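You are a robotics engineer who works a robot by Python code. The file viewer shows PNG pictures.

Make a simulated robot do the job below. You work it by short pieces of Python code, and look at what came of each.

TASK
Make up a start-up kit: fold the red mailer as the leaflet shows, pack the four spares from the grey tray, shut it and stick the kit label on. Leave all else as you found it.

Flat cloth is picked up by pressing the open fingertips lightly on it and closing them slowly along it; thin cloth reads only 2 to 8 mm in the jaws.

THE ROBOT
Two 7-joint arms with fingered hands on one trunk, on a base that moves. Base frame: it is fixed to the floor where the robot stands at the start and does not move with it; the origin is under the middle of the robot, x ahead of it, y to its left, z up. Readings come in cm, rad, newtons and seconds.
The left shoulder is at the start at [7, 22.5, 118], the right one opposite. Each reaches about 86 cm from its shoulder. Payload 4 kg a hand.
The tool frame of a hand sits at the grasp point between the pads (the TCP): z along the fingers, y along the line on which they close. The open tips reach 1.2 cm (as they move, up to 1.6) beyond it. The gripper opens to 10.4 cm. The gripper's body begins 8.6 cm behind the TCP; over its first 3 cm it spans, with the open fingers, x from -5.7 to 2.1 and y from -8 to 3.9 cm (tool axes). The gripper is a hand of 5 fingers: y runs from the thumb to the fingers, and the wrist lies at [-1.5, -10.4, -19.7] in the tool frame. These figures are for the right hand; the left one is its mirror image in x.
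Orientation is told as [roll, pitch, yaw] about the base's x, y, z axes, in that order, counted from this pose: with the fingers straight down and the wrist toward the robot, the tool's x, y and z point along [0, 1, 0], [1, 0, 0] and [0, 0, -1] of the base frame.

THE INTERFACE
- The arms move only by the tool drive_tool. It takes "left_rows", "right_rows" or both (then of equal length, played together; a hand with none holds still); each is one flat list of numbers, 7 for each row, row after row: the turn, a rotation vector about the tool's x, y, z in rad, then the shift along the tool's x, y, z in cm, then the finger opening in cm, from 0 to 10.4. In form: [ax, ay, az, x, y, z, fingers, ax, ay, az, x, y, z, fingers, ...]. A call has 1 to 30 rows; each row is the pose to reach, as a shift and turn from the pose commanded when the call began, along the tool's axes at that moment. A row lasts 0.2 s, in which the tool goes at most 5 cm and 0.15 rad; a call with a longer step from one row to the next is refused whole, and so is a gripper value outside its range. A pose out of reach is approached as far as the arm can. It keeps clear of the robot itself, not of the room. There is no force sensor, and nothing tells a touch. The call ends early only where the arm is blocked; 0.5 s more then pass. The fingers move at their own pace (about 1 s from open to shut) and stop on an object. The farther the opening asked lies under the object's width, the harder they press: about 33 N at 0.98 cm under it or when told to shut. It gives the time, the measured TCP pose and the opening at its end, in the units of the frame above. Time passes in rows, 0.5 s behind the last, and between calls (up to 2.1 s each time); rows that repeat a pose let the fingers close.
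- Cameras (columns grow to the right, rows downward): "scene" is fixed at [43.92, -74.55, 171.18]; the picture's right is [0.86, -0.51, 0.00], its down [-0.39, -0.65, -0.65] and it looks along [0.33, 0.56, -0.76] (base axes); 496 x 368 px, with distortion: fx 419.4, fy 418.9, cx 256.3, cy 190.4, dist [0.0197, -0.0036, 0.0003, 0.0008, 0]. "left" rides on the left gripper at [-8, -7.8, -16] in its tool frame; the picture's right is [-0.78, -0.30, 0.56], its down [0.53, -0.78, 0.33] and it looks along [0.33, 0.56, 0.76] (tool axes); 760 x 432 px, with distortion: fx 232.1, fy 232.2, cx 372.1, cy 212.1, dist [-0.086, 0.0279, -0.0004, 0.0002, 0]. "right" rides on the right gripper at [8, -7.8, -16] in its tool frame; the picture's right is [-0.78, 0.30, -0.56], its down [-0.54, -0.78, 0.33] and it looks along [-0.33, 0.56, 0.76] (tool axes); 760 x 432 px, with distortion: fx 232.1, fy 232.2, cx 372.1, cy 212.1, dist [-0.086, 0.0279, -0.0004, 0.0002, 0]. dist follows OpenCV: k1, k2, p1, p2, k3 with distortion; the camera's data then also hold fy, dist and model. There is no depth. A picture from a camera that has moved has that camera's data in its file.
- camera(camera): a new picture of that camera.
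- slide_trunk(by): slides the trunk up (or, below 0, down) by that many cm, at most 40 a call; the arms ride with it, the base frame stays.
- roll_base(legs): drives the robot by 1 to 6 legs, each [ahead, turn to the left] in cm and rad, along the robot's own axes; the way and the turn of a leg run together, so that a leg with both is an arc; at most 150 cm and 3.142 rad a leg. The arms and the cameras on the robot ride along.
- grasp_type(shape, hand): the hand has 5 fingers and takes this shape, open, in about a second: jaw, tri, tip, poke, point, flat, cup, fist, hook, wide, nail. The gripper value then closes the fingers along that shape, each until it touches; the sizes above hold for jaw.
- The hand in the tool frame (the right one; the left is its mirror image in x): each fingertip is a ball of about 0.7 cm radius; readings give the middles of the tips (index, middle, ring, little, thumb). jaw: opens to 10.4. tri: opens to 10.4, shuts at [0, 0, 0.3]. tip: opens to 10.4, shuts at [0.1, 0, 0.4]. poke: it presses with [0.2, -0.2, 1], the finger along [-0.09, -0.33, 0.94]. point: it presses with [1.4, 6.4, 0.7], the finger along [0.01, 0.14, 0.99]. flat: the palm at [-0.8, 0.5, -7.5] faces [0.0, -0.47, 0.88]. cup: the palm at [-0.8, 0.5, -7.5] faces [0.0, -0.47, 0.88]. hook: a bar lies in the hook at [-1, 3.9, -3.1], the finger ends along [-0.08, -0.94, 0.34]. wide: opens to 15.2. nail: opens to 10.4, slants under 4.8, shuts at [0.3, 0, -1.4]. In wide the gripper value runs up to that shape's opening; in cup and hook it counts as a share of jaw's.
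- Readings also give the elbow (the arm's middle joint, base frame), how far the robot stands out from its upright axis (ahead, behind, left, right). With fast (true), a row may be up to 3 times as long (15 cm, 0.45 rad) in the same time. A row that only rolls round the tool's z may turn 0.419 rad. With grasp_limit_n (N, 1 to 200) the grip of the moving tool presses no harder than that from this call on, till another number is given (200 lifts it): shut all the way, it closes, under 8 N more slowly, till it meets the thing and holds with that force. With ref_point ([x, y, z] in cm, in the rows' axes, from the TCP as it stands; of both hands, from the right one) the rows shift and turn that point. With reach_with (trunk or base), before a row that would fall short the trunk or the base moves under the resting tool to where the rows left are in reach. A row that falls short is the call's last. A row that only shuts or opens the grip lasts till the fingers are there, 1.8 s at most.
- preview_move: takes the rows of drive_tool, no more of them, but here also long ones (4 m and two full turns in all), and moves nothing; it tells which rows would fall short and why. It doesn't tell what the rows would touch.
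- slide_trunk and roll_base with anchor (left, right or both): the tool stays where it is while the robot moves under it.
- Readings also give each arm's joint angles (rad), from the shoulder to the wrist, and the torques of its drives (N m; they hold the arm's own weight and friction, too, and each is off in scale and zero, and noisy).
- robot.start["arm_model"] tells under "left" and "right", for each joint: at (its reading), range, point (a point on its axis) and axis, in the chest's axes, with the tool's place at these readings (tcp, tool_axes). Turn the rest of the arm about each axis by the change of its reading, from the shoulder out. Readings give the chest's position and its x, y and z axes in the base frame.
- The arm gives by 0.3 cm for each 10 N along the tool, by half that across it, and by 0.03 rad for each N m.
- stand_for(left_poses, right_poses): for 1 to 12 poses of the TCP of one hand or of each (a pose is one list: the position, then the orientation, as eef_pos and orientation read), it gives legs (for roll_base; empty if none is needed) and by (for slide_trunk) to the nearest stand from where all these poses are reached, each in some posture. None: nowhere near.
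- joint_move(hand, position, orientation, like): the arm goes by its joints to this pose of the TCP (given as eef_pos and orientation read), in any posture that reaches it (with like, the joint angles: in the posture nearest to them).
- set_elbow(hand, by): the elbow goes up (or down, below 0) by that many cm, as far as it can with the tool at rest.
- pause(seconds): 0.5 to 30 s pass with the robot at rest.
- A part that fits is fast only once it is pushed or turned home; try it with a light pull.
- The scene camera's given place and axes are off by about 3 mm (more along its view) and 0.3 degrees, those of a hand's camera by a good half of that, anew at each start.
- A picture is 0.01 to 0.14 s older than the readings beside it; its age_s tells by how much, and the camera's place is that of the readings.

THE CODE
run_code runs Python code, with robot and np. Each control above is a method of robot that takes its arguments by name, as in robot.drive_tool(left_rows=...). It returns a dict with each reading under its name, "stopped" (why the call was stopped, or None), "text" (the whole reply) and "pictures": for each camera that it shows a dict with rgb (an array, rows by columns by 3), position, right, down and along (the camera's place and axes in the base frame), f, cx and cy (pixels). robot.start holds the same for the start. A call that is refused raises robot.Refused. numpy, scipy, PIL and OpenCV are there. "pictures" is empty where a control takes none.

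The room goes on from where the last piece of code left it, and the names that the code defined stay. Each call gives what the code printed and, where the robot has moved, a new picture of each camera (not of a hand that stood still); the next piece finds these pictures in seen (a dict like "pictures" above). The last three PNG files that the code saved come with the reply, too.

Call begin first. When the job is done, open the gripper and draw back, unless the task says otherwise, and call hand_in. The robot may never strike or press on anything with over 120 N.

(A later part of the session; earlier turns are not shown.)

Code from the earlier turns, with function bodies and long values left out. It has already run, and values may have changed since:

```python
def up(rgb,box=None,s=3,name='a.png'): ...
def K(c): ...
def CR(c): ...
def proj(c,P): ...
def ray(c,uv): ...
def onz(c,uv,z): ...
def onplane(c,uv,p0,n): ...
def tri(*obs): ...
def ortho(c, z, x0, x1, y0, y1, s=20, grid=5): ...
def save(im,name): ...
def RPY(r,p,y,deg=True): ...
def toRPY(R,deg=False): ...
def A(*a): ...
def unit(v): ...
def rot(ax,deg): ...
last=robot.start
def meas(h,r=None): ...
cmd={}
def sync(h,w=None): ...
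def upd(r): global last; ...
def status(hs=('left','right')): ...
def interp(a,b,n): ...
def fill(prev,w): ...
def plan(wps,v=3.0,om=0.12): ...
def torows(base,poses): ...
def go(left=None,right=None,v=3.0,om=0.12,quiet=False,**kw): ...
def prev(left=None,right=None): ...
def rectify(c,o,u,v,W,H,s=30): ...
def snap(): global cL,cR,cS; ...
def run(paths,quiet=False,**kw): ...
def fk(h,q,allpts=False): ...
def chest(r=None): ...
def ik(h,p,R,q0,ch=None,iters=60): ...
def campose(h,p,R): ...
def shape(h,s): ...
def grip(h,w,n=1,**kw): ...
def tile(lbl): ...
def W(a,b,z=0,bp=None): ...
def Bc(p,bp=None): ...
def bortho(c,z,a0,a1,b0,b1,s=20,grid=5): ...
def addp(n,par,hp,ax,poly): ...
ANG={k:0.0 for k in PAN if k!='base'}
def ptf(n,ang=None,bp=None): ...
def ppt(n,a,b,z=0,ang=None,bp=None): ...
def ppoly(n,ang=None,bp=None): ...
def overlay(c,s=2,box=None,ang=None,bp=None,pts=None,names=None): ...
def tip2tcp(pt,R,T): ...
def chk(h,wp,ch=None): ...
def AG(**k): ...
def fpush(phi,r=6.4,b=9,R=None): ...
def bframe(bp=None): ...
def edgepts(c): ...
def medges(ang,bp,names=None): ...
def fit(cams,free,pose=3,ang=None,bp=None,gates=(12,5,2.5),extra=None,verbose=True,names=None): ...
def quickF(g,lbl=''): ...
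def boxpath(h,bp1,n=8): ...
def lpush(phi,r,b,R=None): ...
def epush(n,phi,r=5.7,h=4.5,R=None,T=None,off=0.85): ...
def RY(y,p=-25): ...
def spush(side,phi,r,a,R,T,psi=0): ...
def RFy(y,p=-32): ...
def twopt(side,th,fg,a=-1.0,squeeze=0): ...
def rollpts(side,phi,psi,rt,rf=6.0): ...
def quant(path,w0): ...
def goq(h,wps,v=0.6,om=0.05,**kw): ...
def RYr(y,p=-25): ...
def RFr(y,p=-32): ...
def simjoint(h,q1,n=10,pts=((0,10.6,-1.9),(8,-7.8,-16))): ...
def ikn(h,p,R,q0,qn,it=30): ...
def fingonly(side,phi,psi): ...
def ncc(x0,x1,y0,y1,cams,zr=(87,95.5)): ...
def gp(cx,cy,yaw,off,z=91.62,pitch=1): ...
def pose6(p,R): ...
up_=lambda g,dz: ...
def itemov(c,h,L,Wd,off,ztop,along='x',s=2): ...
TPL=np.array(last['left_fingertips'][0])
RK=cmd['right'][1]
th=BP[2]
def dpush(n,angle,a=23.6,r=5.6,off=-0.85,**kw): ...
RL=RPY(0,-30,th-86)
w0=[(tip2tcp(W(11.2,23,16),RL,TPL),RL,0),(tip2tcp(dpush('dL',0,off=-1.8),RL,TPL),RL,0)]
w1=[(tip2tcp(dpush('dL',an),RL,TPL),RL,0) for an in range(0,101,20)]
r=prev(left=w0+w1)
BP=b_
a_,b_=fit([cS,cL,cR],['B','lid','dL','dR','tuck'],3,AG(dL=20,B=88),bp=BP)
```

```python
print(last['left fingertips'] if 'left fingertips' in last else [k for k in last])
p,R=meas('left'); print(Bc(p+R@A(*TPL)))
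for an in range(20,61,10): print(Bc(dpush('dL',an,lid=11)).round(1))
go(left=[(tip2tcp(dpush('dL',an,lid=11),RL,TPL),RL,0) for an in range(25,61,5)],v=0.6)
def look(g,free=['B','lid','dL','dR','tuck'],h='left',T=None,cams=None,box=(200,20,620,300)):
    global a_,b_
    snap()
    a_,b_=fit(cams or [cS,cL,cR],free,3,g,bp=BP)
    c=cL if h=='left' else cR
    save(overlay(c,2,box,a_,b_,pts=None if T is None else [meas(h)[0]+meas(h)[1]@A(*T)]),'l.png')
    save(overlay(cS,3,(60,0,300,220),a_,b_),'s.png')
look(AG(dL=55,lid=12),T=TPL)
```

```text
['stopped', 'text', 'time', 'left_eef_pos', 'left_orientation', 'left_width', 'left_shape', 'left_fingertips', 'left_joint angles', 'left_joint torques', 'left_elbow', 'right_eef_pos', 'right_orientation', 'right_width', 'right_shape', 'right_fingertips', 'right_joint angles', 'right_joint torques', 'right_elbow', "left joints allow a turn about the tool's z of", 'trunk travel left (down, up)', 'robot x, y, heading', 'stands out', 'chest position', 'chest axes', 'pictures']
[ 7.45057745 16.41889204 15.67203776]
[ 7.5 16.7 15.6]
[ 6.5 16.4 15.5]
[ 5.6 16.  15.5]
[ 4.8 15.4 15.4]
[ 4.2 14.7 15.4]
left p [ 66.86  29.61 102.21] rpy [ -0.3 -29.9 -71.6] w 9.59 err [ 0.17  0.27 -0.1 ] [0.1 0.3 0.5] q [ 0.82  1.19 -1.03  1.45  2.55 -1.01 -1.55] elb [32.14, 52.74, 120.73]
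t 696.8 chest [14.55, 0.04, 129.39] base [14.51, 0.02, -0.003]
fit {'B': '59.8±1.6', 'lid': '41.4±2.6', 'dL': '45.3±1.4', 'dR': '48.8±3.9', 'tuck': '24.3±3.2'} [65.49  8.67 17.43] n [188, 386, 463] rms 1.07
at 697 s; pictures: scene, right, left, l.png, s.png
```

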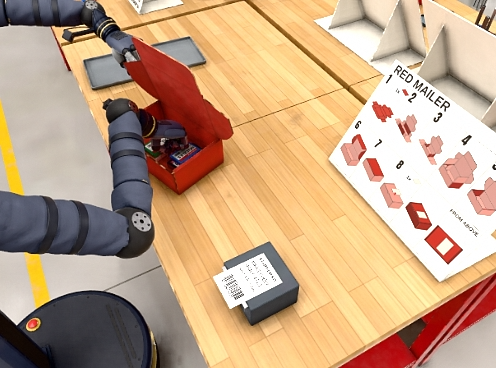

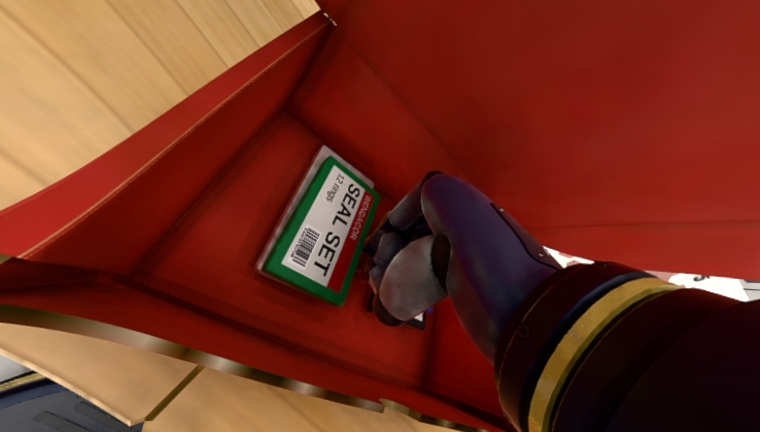

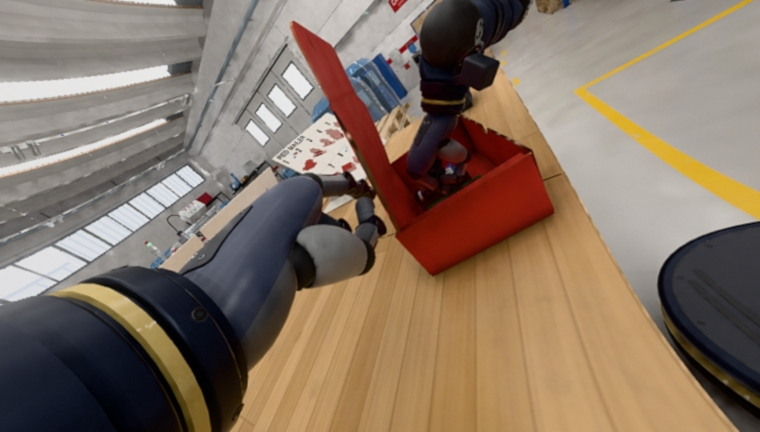

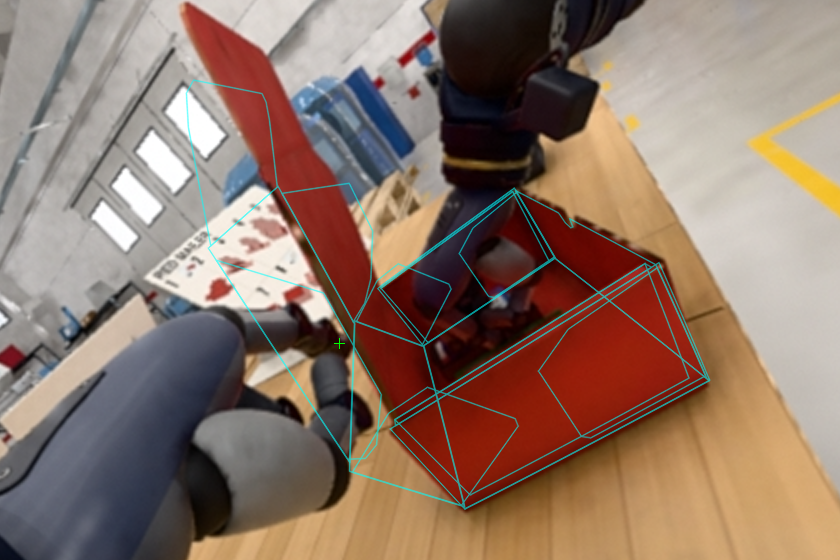

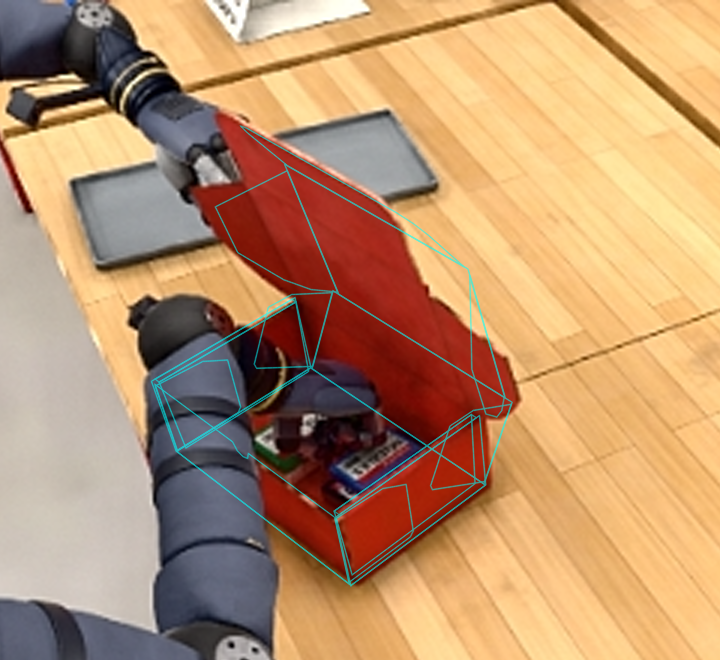

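```python
a_,b_=fit([cS,cL,cR],['B','lid','dL','dR','tuck'],3,AG(dL=15,lid=25),bp=[65.5,8.67,17.4])
a_,b_=fit([cS,cL,cR],['B','lid','dL','dR','tuck'],3,a_,bp=b_)
save(overlay(cL,2,(200,0,620,300),a_,b_,pts=[meas('left')[0]+meas('left')[1]@A(*TPL)]),'l.png')
save(overlay(cS,3,(60,0,300,220),a_,b_),'s.png')
save(overlay(cR,1.3,None,a_,b_),'r.png')
print(last['left_fingertips'])
```

```text
fit {'B': '85.7±0.9', 'lid': '18.2±1.3', 'dL': '14.3±0.8', 'dR': '3.2±1.0', 'tuck': '0.2±1.5'} [65.18  8.57 17.47] n [253, 432, 663] rms 0.97
fit {'B': '85.7±0.9', 'lid': '18.2±1.3', 'dL': '14.3±0.8', 'dR': '3.2±1.0', 'tuck': '0.2±1.5'} [65.18  8.57 17.47] n [253, 432, 663] rms 0.97
[[-1.34, 6.12, -0.03], [0.98, -0.74, -5.71], [2.47, -0.98, -6.29], [3.67, -1.07, -6.68], [-1.71, 3.15, -2.67]]
at 697 s; pictures: l.png, s.png, r.png
```

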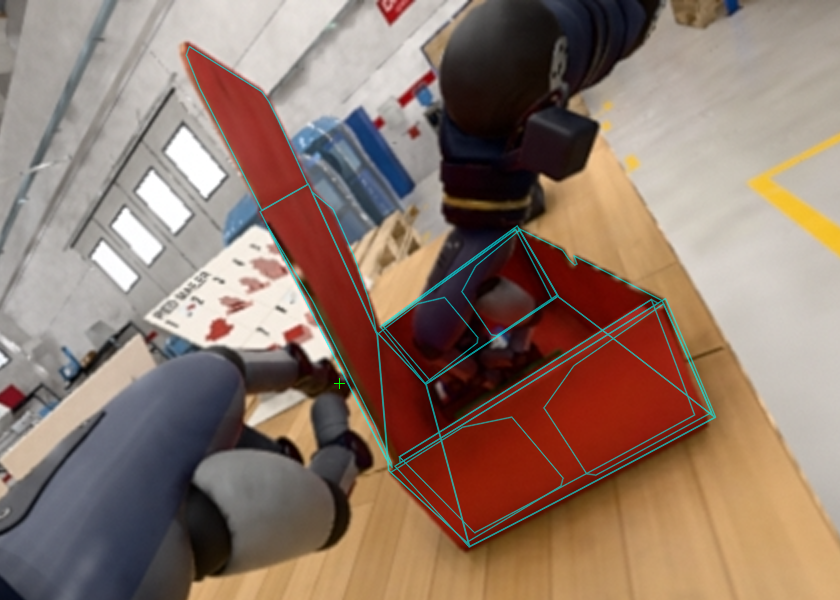

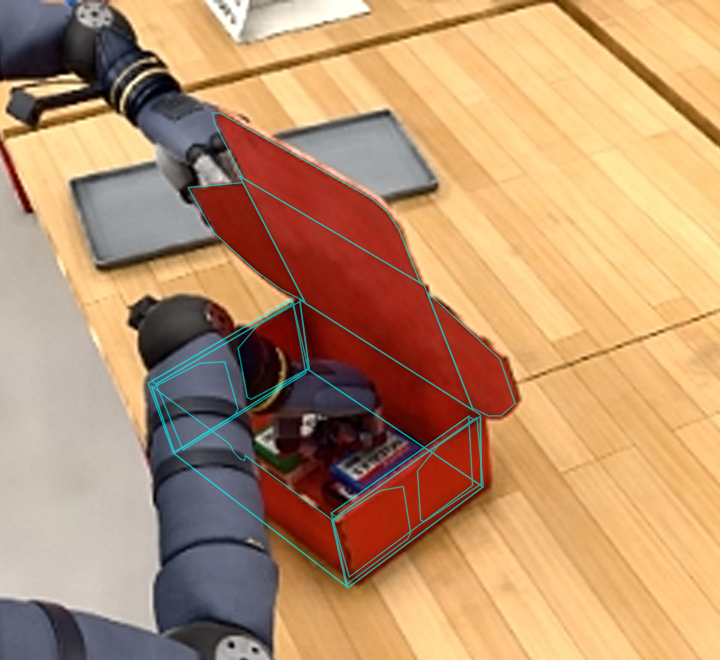

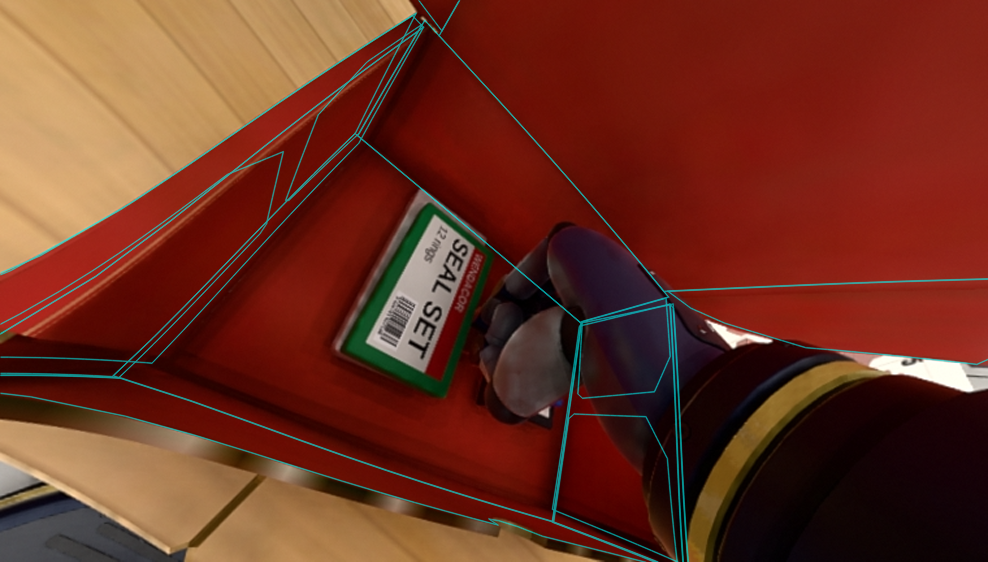

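```python
status(); print(last['right_fingertips'], last['right_joint torques'])
p,R=meas('left'); tip=p+R@A(*TPL); print(Bc(tip,b_))
BP=b_
go(left=[(tip2tcp(W(a,b,z),RL,TPL),RL,0) for a,b,z in [(8,15.5,15.3),(10,16.5,15),(11.6,17.4,14.4)]],v=0.7)
look(AG(dL=2,lid=3),T=TPL)
status(); print(last['right_fingertips'], last['right_joint torques'])
save(overlay(cR,1.3,None,a_,b_),'r.png')
```

```text
left p [ 66.86  29.61 102.21] rpy [ -0.3 -29.9 -71.6] w 9.59 err [ 0.17  0.27 -0.1 ] [0.1 0.3 0.5] q [ 0.82  1.19 -1.03  1.45  2.55 -1.01 -1.55] elb [32.14, 52.74, 120.73]
right p [66.03  8.08 90.98] rpy [-5.7 -0.1 16.8] w 0.0 err [0.06 0.09 0.5 ] [ 0.4 -0.3  0.2] q [ 0.82  0.1  -1.27  1.58  0.22 -1.44  0.96] elb [46.26, -23.8, 107.41]
t 696.8 chest [14.55, 0.04, 129.39] base [14.51, 0.02, -0.003]
[[0.38, -0.99, -0.18], [-0.93, -0.28, -4.68], [-2.55, -0.75, -5.49], [-3.73, -0.89, -6.06], [0.62, -0.3, -4.14]] [8.11, -2.31, 2.55, 2.4, 0.61, 0.16, -0.04]
[ 6.54875905 14.24711257 15.27985025]
left p [ 70.74  34.24 101.26] rpy [ -0.2 -29.7 -72.1] w 0.0 err [-0.06  0.11 -0.06] [0.2 0.3 0.1] q [ 0.9   1.05 -1.01  1.1   2.51 -1.23 -1.62] elb [36.22, 50.24, 119.38]
t 699.8 chest [14.47, -0.01, 129.32] base [14.51, 0.02, -0.003]
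fit {'B': '86.2±0.6', 'lid': '6.8±1.1', 'dL': '-13.0±1.9', 'dR': '3.7±1.1', 'tuck': '2.6±1.9'} [65.26  8.49 17.45] n [251, 404, 602] rms 0.92
left p [ 70.74  34.24 101.26] rpy [ -0.2 -29.7 -72.1] w 0.0 err [-0.06  0.11 -0.06] [0.2 0.3 0.1] q [ 0.9   1.05 -1.01  1.1   2.51 -1.23 -1.62] elb [36.22, 50.24, 119.38]
right p [65.92  8.09 90.97] rpy [-5.7 -0.1 16.8] w 0.0 err [-0.05  0.1   0.49] [ 0.4 -0.3  0.2] q [ 0.82  0.1  -1.27  1.58  0.22 -1.44  0.96] elb [46.26, -23.8, 107.41]
t 699.8 chest [14.47, -0.01, 129.32] base [14.51, 0.02, -0.003]
[[0.4, -0.88, -0.05], [-0.93, -0.28, -4.68], [-2.55, -0.75, -5.49], [-3.73, -0.89, -6.06], [0.62, -0.3, -4.14]] [8.68, -1.9, 2.68, 1.61, 0.4, 0.1, -0.03]
at 700 s; pictures: scene, left, l.png, s.png, r.png
```

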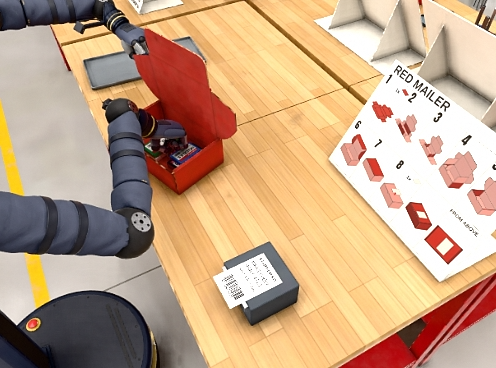

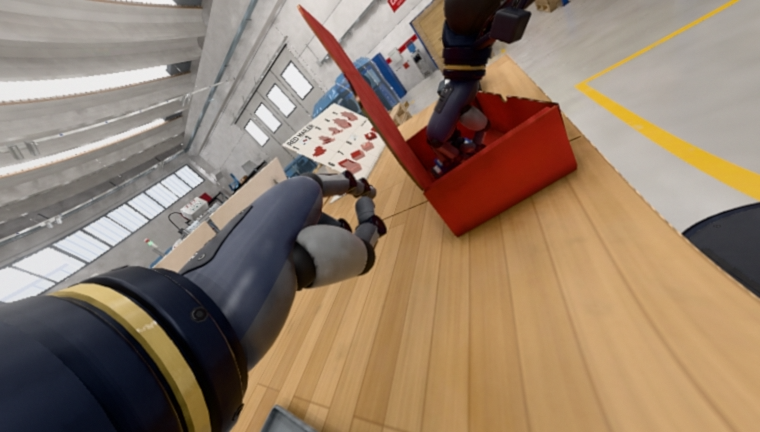

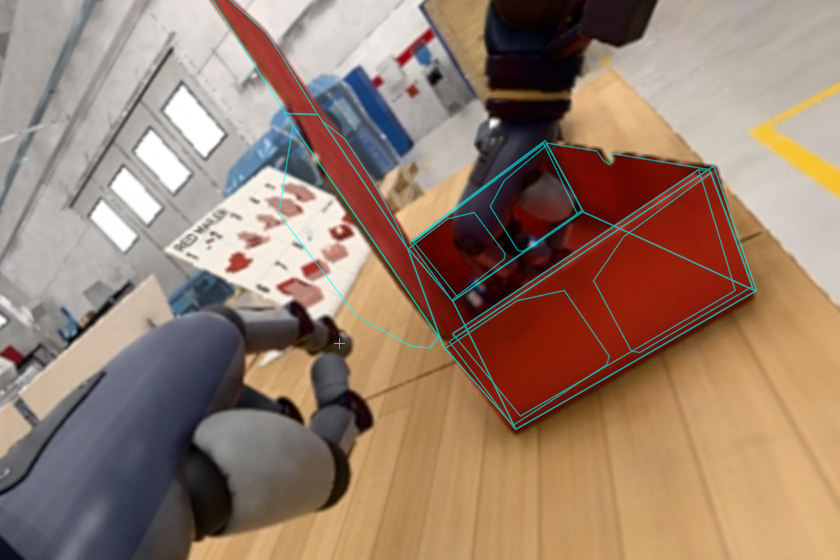

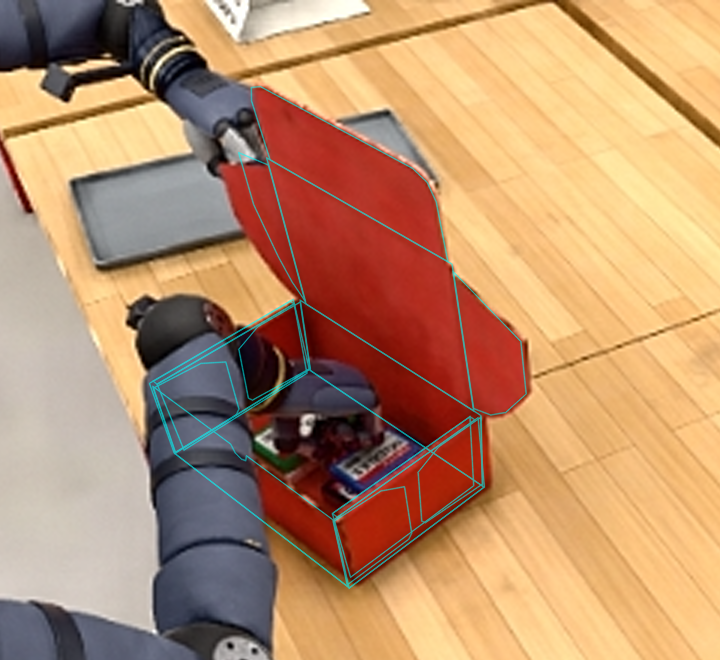

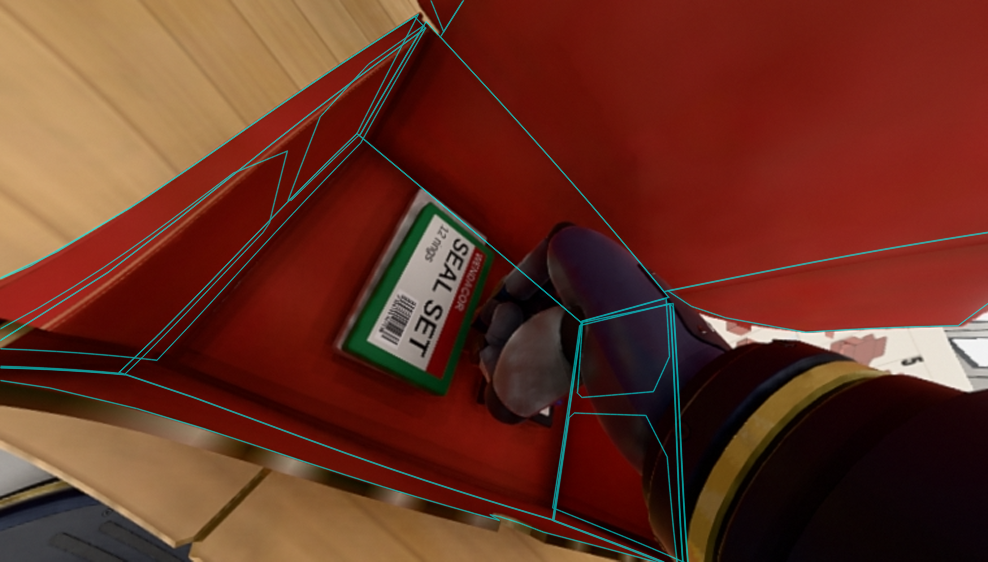

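```python
BP=b_; ANG.update(B=86,lid=6,dL=9,dR=0,tuck=0); th=BP[2]
p=cmd['right'][0]
go(right=[(p+A(0,0,3),RK,0)],v=0.8,quiet=True)
go(right=[(p+A(-1.5,-0.4,9),RK,0),(W(-6,2,16),RK,0)],v=1.5,quiet=True)
shape('right','jaw'); cmd['right'][2]=10.4
RH=RPY(-12,0,th+90)
w=[(W(-6,11.9,14),RH,5.0)]
chk('right',w+[(W(-6,11.9,6.3),RH,5.0)])
r=prev(right=w+[(W(-6,11.9,6.3),RH,5.0)])
if 'every row' in r['text']:
    go(right=w,v=2)
    look(AG(),free=['B','lid','dL'],h='right',box=(0,0,760,432))
```

```text
right [ 1.29  0.09 -1.44  1.66  1.35 -1.02 -0.43] 0.0 0.0 elb [ 53.4 -23.4 120.4] wr [ 56.6   7.3 123.6]
right [ 1.17  0.09 -1.53  1.58  1.26 -0.91 -0.49] 0.01 0.0 elb [ 52.1 -23.4 116.5] wr [ 56.6   7.3 115.9]
every row is in reach
right fingertips at the last pose, as now bent (base frame): [[53.8, 23.1, 95.6], [55.2, 24.0, 95.9], [56.7, 24.5, 96.7], [57.9, 24.4, 98.8], [57.7, 12.4, 95.9]]
right p [ 55.9   17.94 103.77] rpy [-1.200e+01  1.000e-01  1.074e+02] w 4.99 err [-0.06 -0.11 -0.23] [-0.1  0.  -0.1] q [ 1.25  0.09 -1.41  1.66  1.32 -1.05 -0.43] elb [53.32, -23.3, 119.38]
t 708.9 chest [14.64, 0.05, 129.37] base [14.51, 0.02, -0.003]
fit {'B': '86.0±0.5', 'lid': '7.4±0.8', 'dL': '7.7±1.2'} [65.13  8.48 16.66] n [268, 378, 264] rms 0.91
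at 709 s; pictures: scene, right, l.png, s.png
```

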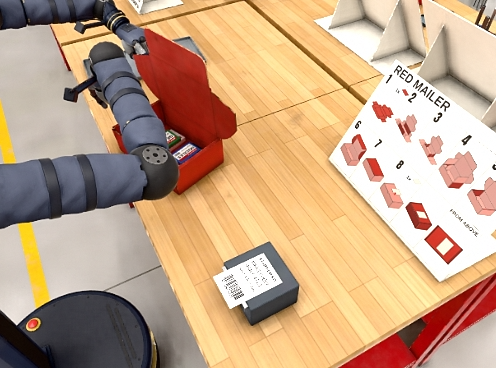

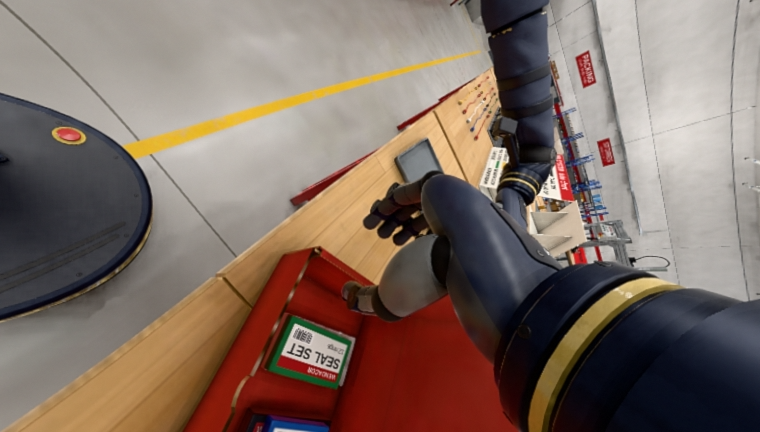

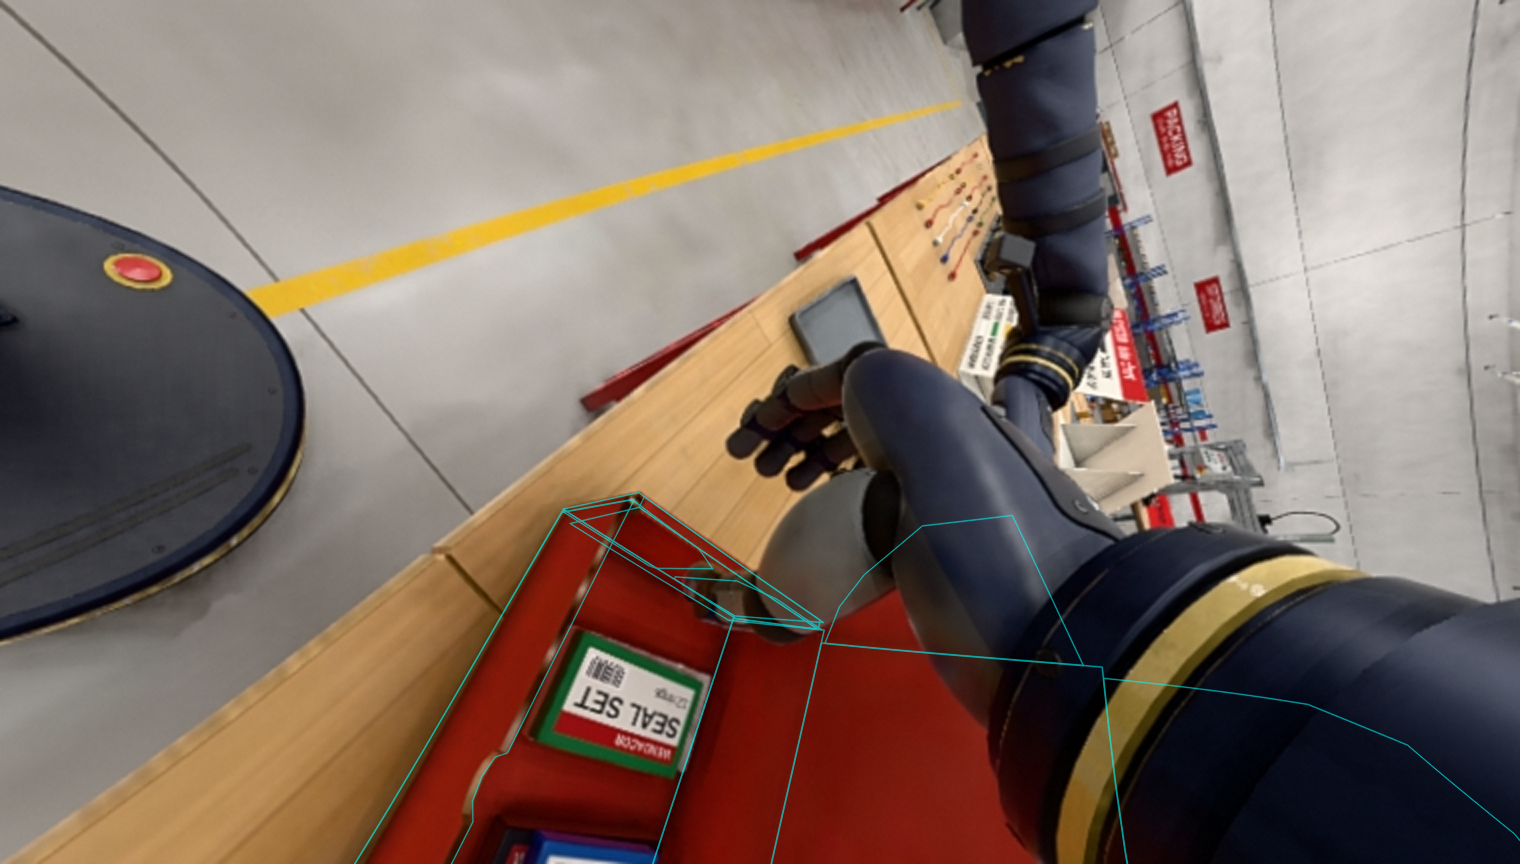

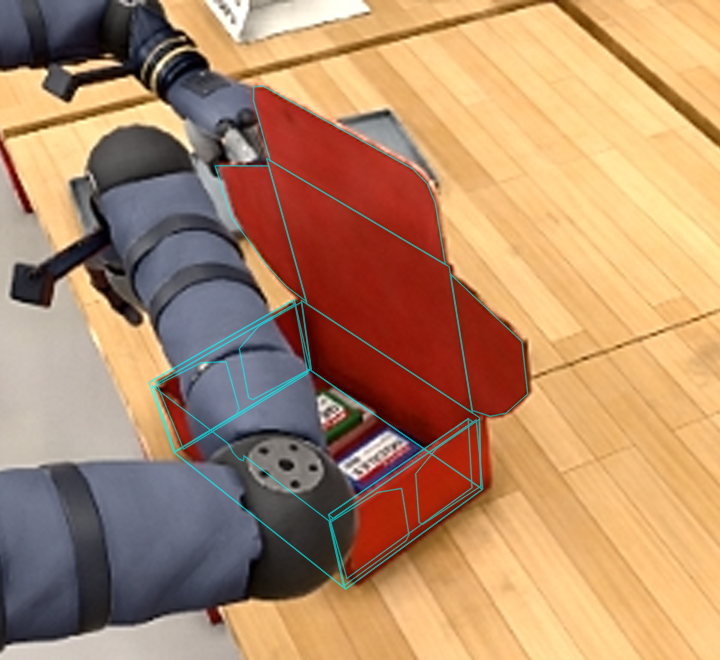

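```python
BP=b_; th=BP[2]; ANG.update(a_)
RH=RPY(-12,0,th+90)
go(right=[(W(-5.5,11.9,11),RH,5.0),(W(-5.5,11.9,6.6),RH,5.0)],v=1.2)
grip('right',3.0,1,grasp_limit_n=25)
grip('right',0,3)
print(last['right_fingertips'],last['right_width'],last['right_joint torques'])
go(right=[(W(-5.5,11.9,5.8),RH,0)],v=0.4)
print(last['right_fingertips'],last['right_width'],last['right_joint torques'])
look(AG(),free=['B','lid','dL'],h='right',box=(200,150,500,400))
```

```text
right p [56.44 18.36 96.29] rpy [-11.9   0.3 106.7] w 5.06 err [-0.01  0.06 -0.31] [-0.3 -0.   0.1] q [ 1.14  0.08 -1.5   1.57  1.25 -0.94 -0.5 ] elb [51.9, -22.95, 115.86]
t 710.9 chest [14.63, 0.04, 129.41] base [14.51, 0.02, -0.003]
[[0.57, 0.71, 0.54], [-1.19, 0.73, 0.28], [-2.68, 0.73, 0.01], [-4.28, 0.68, -1.21], [0.03, -1.21, 0.33]] 0.06 [14.14, -3.17, 7.44, 2.43, 0.35, 0.84, 0.14]
right p [56.41 18.4  96.26] rpy [-1.24e+01  1.00e-01  1.07e+02] w 0.06 err [-0.04  0.1   0.46] [ 0.  -0.4  0.3] q [ 1.14  0.08 -1.5   1.56  1.24 -0.93 -0.51] elb [51.61, -23.07, 115.61]
t 714.5 chest [14.49, -0.09, 129.36] base [14.51, 0.02, -0.003]
[[0.63, 0.63, 0.4], [-1.19, 0.73, 0.28], [-2.63, 0.66, -0.01], [-4.38, 0.72, -1.26], [0.03, -1.21, 0.33]] 0.06 [9.48, -1.75, 2.9, 1.14, 0.17, 0.33, 0.2]
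fit {'B': '85.2±0.7', 'lid': '8.0±1.0', 'dL': '9.6±1.3'} [65.23  8.4  16.17] n [266, 334, 188] rms 1.0
at 715 s; pictures: scene, right, l.png, s.png
```

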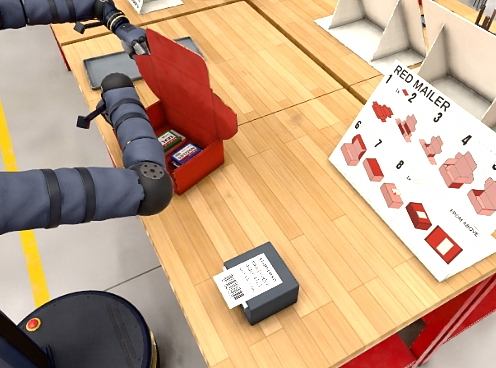

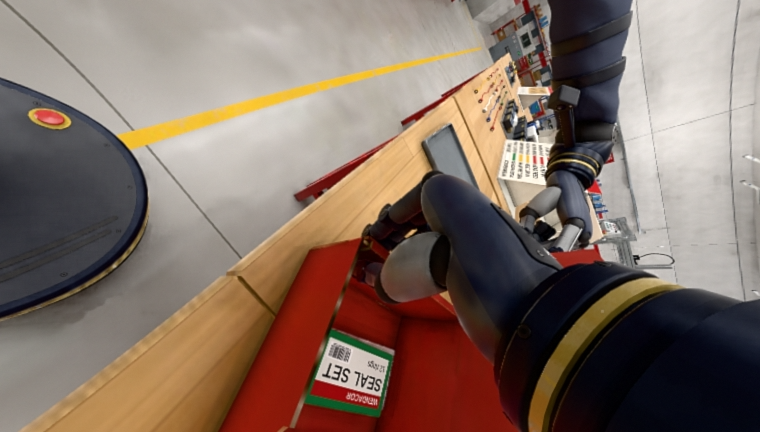

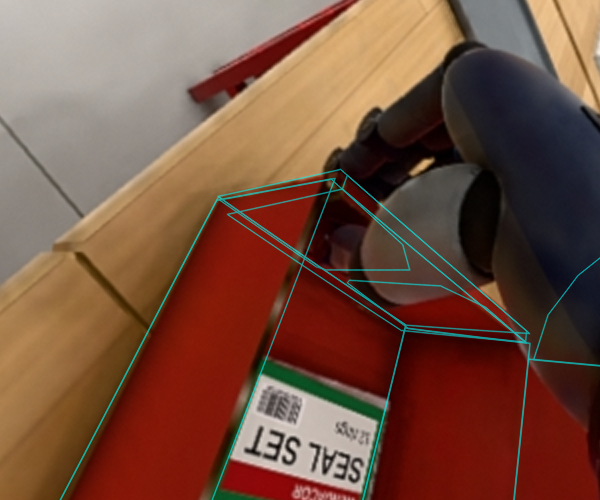

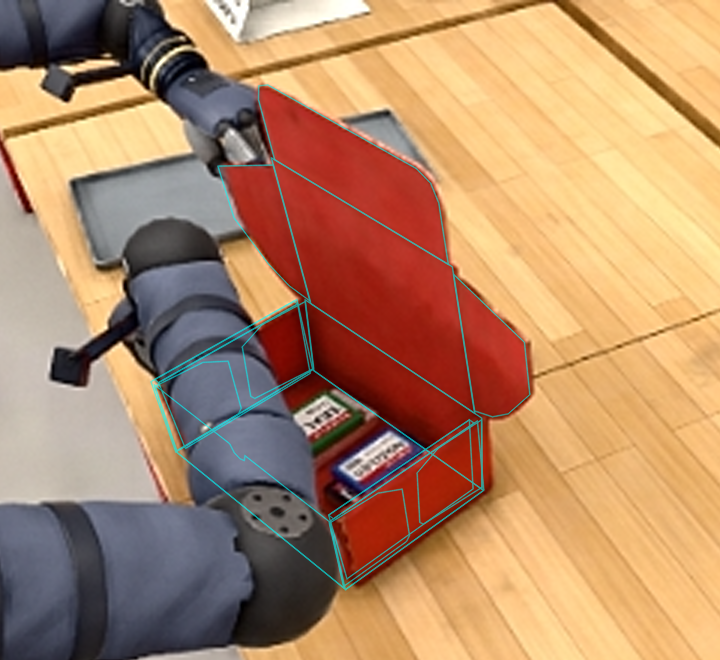

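```python
BP=b_; ANG.update(a_); th=BP[2]
RL=RPY(0,-30,th-88)
def dp(an,lid,a=22.5,r=6.2,off=-0.85,B=86): return tip2tcp(dpush('dL',an,a=a,r=r,off=off,lid=lid,B=B),RL,TPL)
go(left=[(dp(9,8,off=-1.6),RL,0)],v=1.0,quiet=True)
go(left=[(dp(an,l),RL,0) for an,l in [(9,8),(20,14),(30,19),(45,19)]],v=0.5)
look(AG(dL=40,lid=20),T=TPL,box=(200,0,620,300))
print(last['left_fingertips']); status(['right'])
```

```text
left p [ 63.65  30.39 100.2 ] rpy [ -0.3 -29.9 -71.7] w 9.61 err [ 0.03  0.1  -0.16] [ 0.   0.3 -0.1] q [ 0.7   1.26 -1.    1.52  2.61 -0.98 -1.64] elb [30.04, 53.54, 121.22]
t 718.8 chest [14.53, -0.05, 129.34] base [14.51, 0.02, -0.003]
fit {'B': '90.1±0.9', 'lid': '11.0±1.4', 'dL': '46.5±2.6', 'dR': '-4.0±2.2', 'tuck': '-1.3±1.7'} [65.39  8.59 16.44] n [264, 372, 234] rms 1.13
[[-1.48, 6.08, -0.05], [0.98, -0.74, -5.71], [2.47, -0.98, -6.29], [3.67, -1.07, -6.68], [-1.71, 3.15, -2.67]]
right p [56.34 18.33 96.27] rpy [-1.250e+01 -1.000e-01  1.067e+02] w 0.02 err [-0.11  0.03  0.47] [ 0.3 -0.4  0. ] q [ 1.14  0.08 -1.5   1.57  1.24 -0.93 -0.5 ] elb [51.72, -23.05, 115.79]
t 718.8 chest [14.53, -0.05, 129.34] base [14.51, 0.02, -0.003]
at 719 s; pictures: scene, left, l.png, s.png
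```

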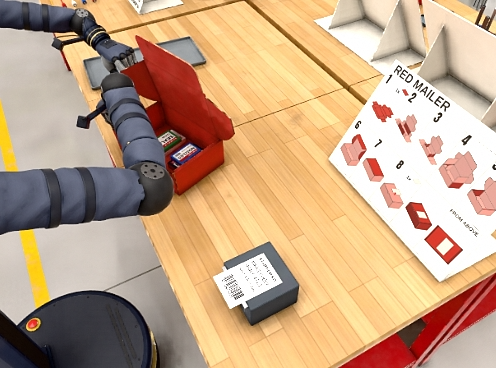

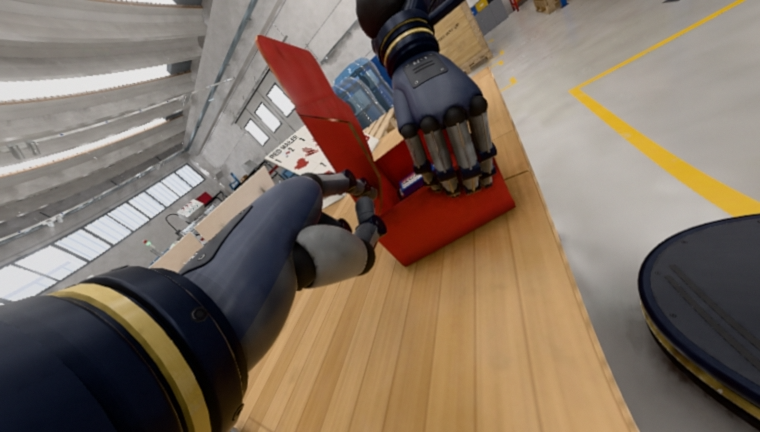

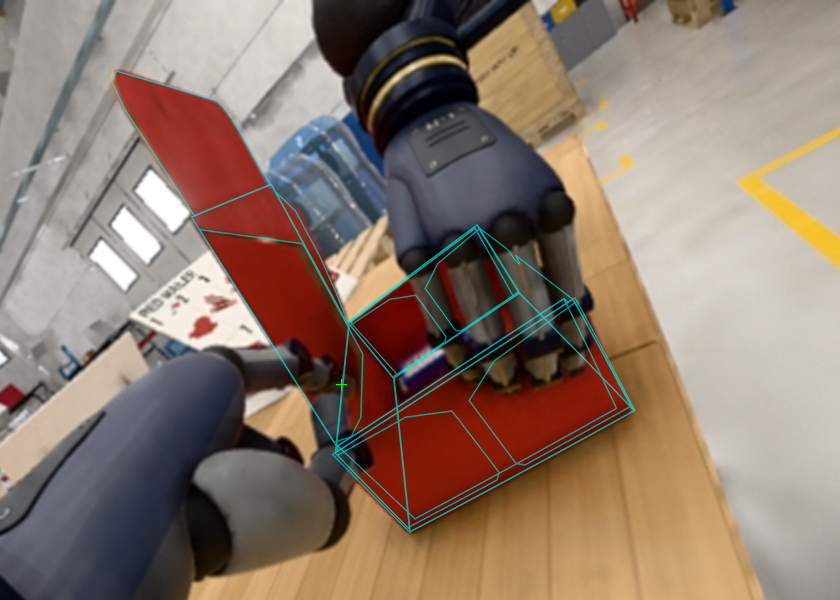

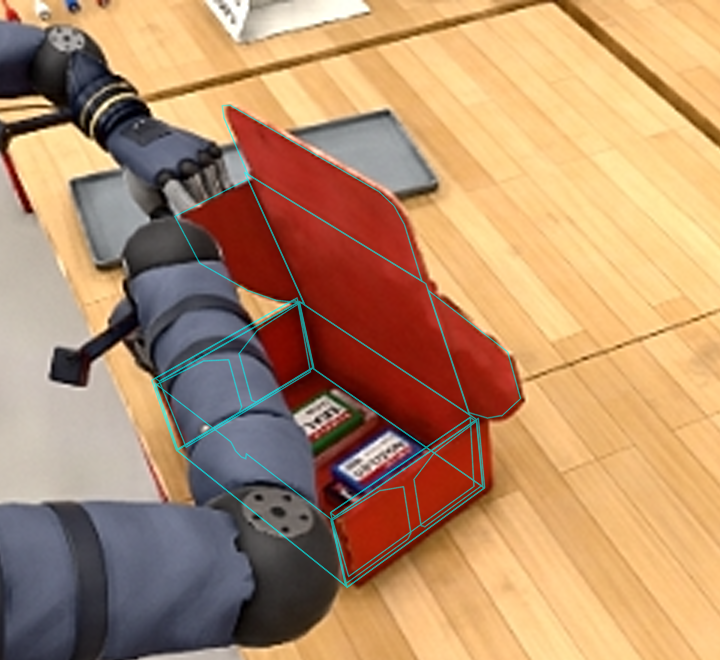

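```python
BP=b_; ANG.update(B=90,lid=10)
go(left=[(dp(an,l,r=r,B=90),RL,0) for an,l,r in [(55,11,6.2),(65,10,5.9),(75,9,5.6),(85,8,5.4)]],v=0.5)
look(AG(dL=85,lid=9),T=TPL,box=(200,0,620,300))
print(last['left_fingertips']); status(['right'])
```

```text
left p [ 63.35  26.54 100.9 ] rpy [ -0.1 -29.9 -72. ] w 9.61 err [-0.04 -0.01  0.13] [ 0.1  0.1 -0.2] q [ 0.74  1.25 -1.04  1.63  2.57 -0.87 -1.57] elb [30.28, 53.03, 120.94]
t 721.3 chest [14.49, -0.04, 129.36] base [14.51, 0.02, -0.003]
fit {'B': '83.9±1.3', 'lid': '11.6±2.2', 'dL': '98.9±7.4', 'dR': '-0.8±2.1', 'tuck': '-5.5±2.3'} [65.4   8.38 16.71] n [272, 193, 212] rms 1.1
[[-1.45, 6.39, -0.15], [0.98, -0.74, -5.71], [2.47, -0.98, -6.29], [3.67, -1.07, -6.68], [-1.71, 3.15, -2.67]]
right p [56.31 18.34 96.26] rpy [-1.250e+01 -1.000e-01  1.069e+02] w 0.05 err [-0.14  0.04  0.46] [ 0.2 -0.5  0.3] q [ 1.14  0.08 -1.5   1.56  1.24 -0.93 -0.51] elb [51.88, -23.19, 115.75]
t 721.3 chest [14.49, -0.04, 129.36] base [14.51, 0.02, -0.003]
at 721 s; pictures: scene, left, l.png, s.png
```

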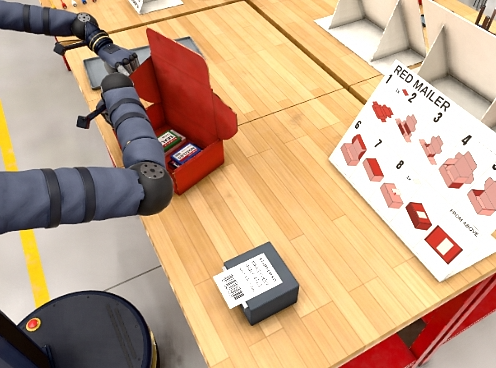

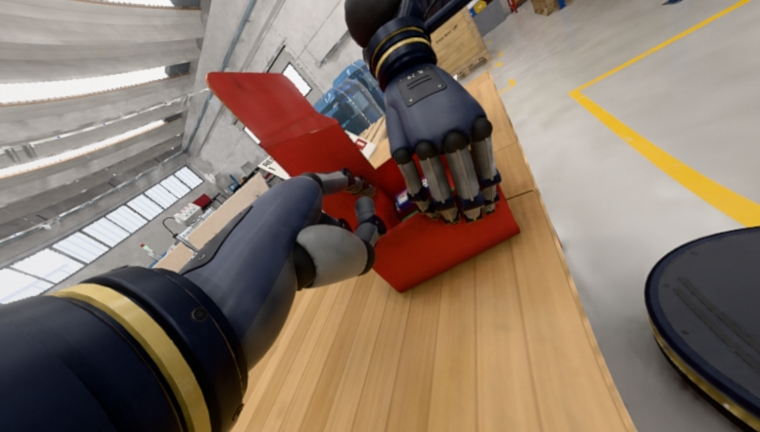

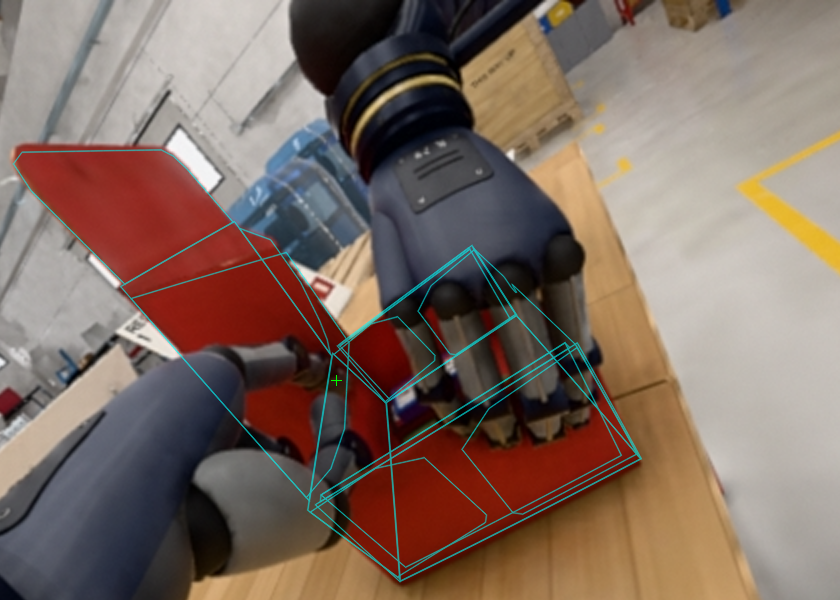

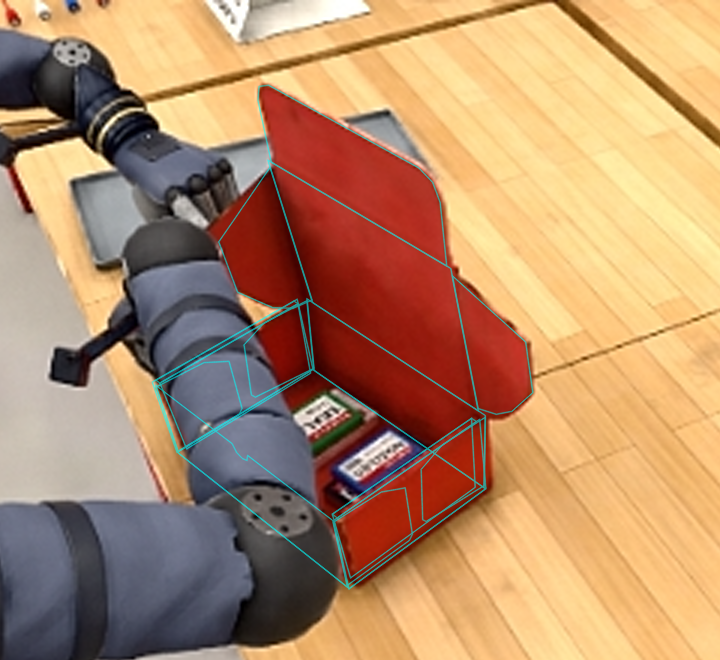

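```python
go(left=[(dp(an,l,r=r,B=86),RL,0) for an,l,r in [(95,9,5.4),(105,8,5.4),(114,7,5.4),(123,6,5.4)]],v=0.5)
look(AG(dL=120,lid=7,B=85),T=TPL,box=(200,0,620,300))
print(last['left_fingertips']); status(['right'])
```

```text
left p [ 65.82  23.65 101.29] rpy [ -0.1 -29.8 -72. ] w 0.01 err [-0.    0.07 -0.08] [ 0.2  0.2 -0.2] q [ 0.8   1.16 -1.06  1.61  2.48 -0.85 -1.47] elb [32.7, 52.34, 119.74]
t 723.7 chest [14.52, -0.07, 129.43] base [14.51, 0.02, -0.003]
fit {'B': '85.7±1.1', 'lid': '5.3±1.6', 'dL': '120.1±3.2', 'dR': '-3.7±2.3', 'tuck': '-2.7±1.8'} [65.3   8.55 15.95] n [246, 310, 219] rms 1.07
[[-1.33, 6.32, -0.03], [0.98, -0.74, -5.71], [2.47, -0.98, -6.29], [3.67, -1.07, -6.68], [-1.71, 3.15, -2.67]]
right p [56.31 18.34 96.25] rpy [-1.24e+01  1.00e-01  1.07e+02] w 0.04 err [-0.14  0.04  0.45] [ 0.1 -0.4  0.4] q [ 1.14  0.08 -1.5   1.56  1.24 -0.93 -0.51] elb [51.62, -22.76, 115.79]
t 723.7 chest [14.52, -0.07, 129.43] base [14.51, 0.02, -0.003]
at 724 s; pictures: scene, left, l.png, s.png
```

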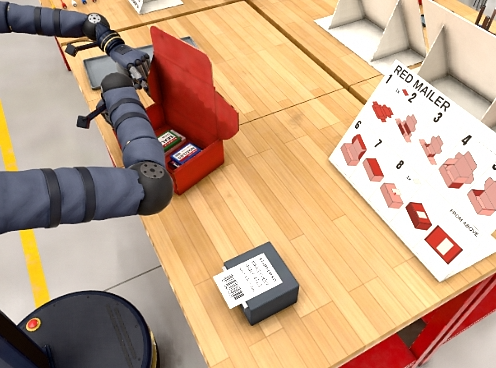

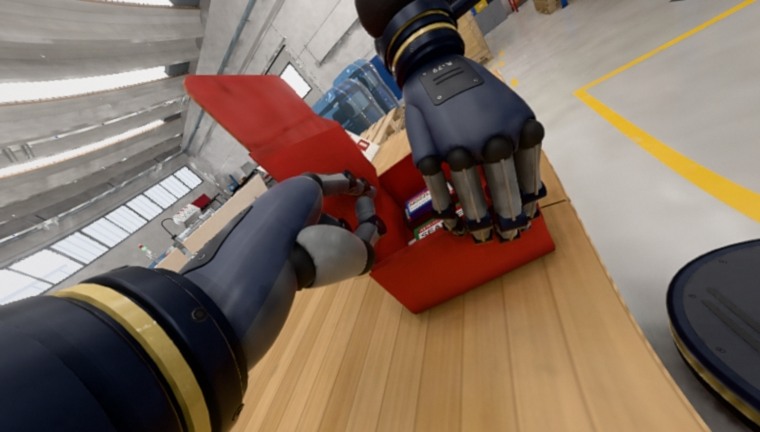

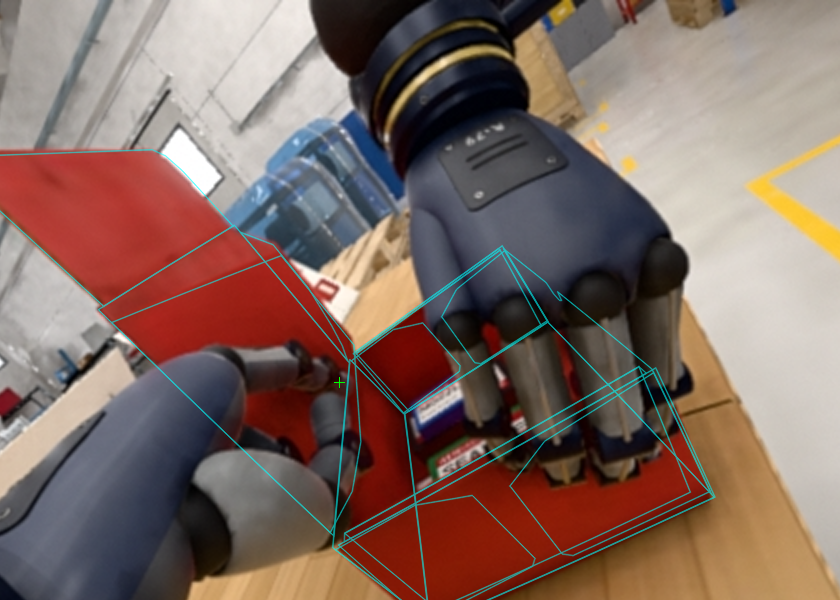

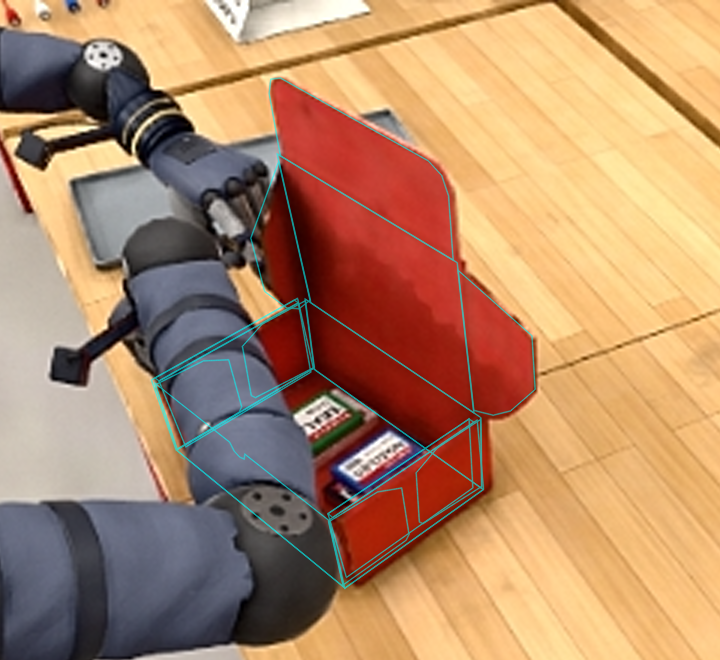

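```python
upd(robot.pause(seconds=4))
go(left=[(dp(an,l,r=5.4,B=86),RL,0) for an,l in [(114,6),(105,6),(95,6),(85,6),(75,6)]],v=0.35,quiet=True)
go(left=[(cmd['left'][0]+W(0,6,3)-W(0,0,0),RL,0)],v=1.5,quiet=True)
look(AG(dL=92,lid=7,B=85),T=TPL,box=(200,0,620,300))
save(cR['rgb'],'r.png')
```

```text
fit {'B': '87.0±1.0', 'lid': '3.7±1.6', 'dL': '97.8±3.1', 'dR': '-5.7±2.4', 'tuck': '-3.0±2.0'} [65.23  8.49 15.6 ] n [285, 294, 199] rms 1.1
at 733 s; pictures: scene, left, l.png, s.png, r.png
```

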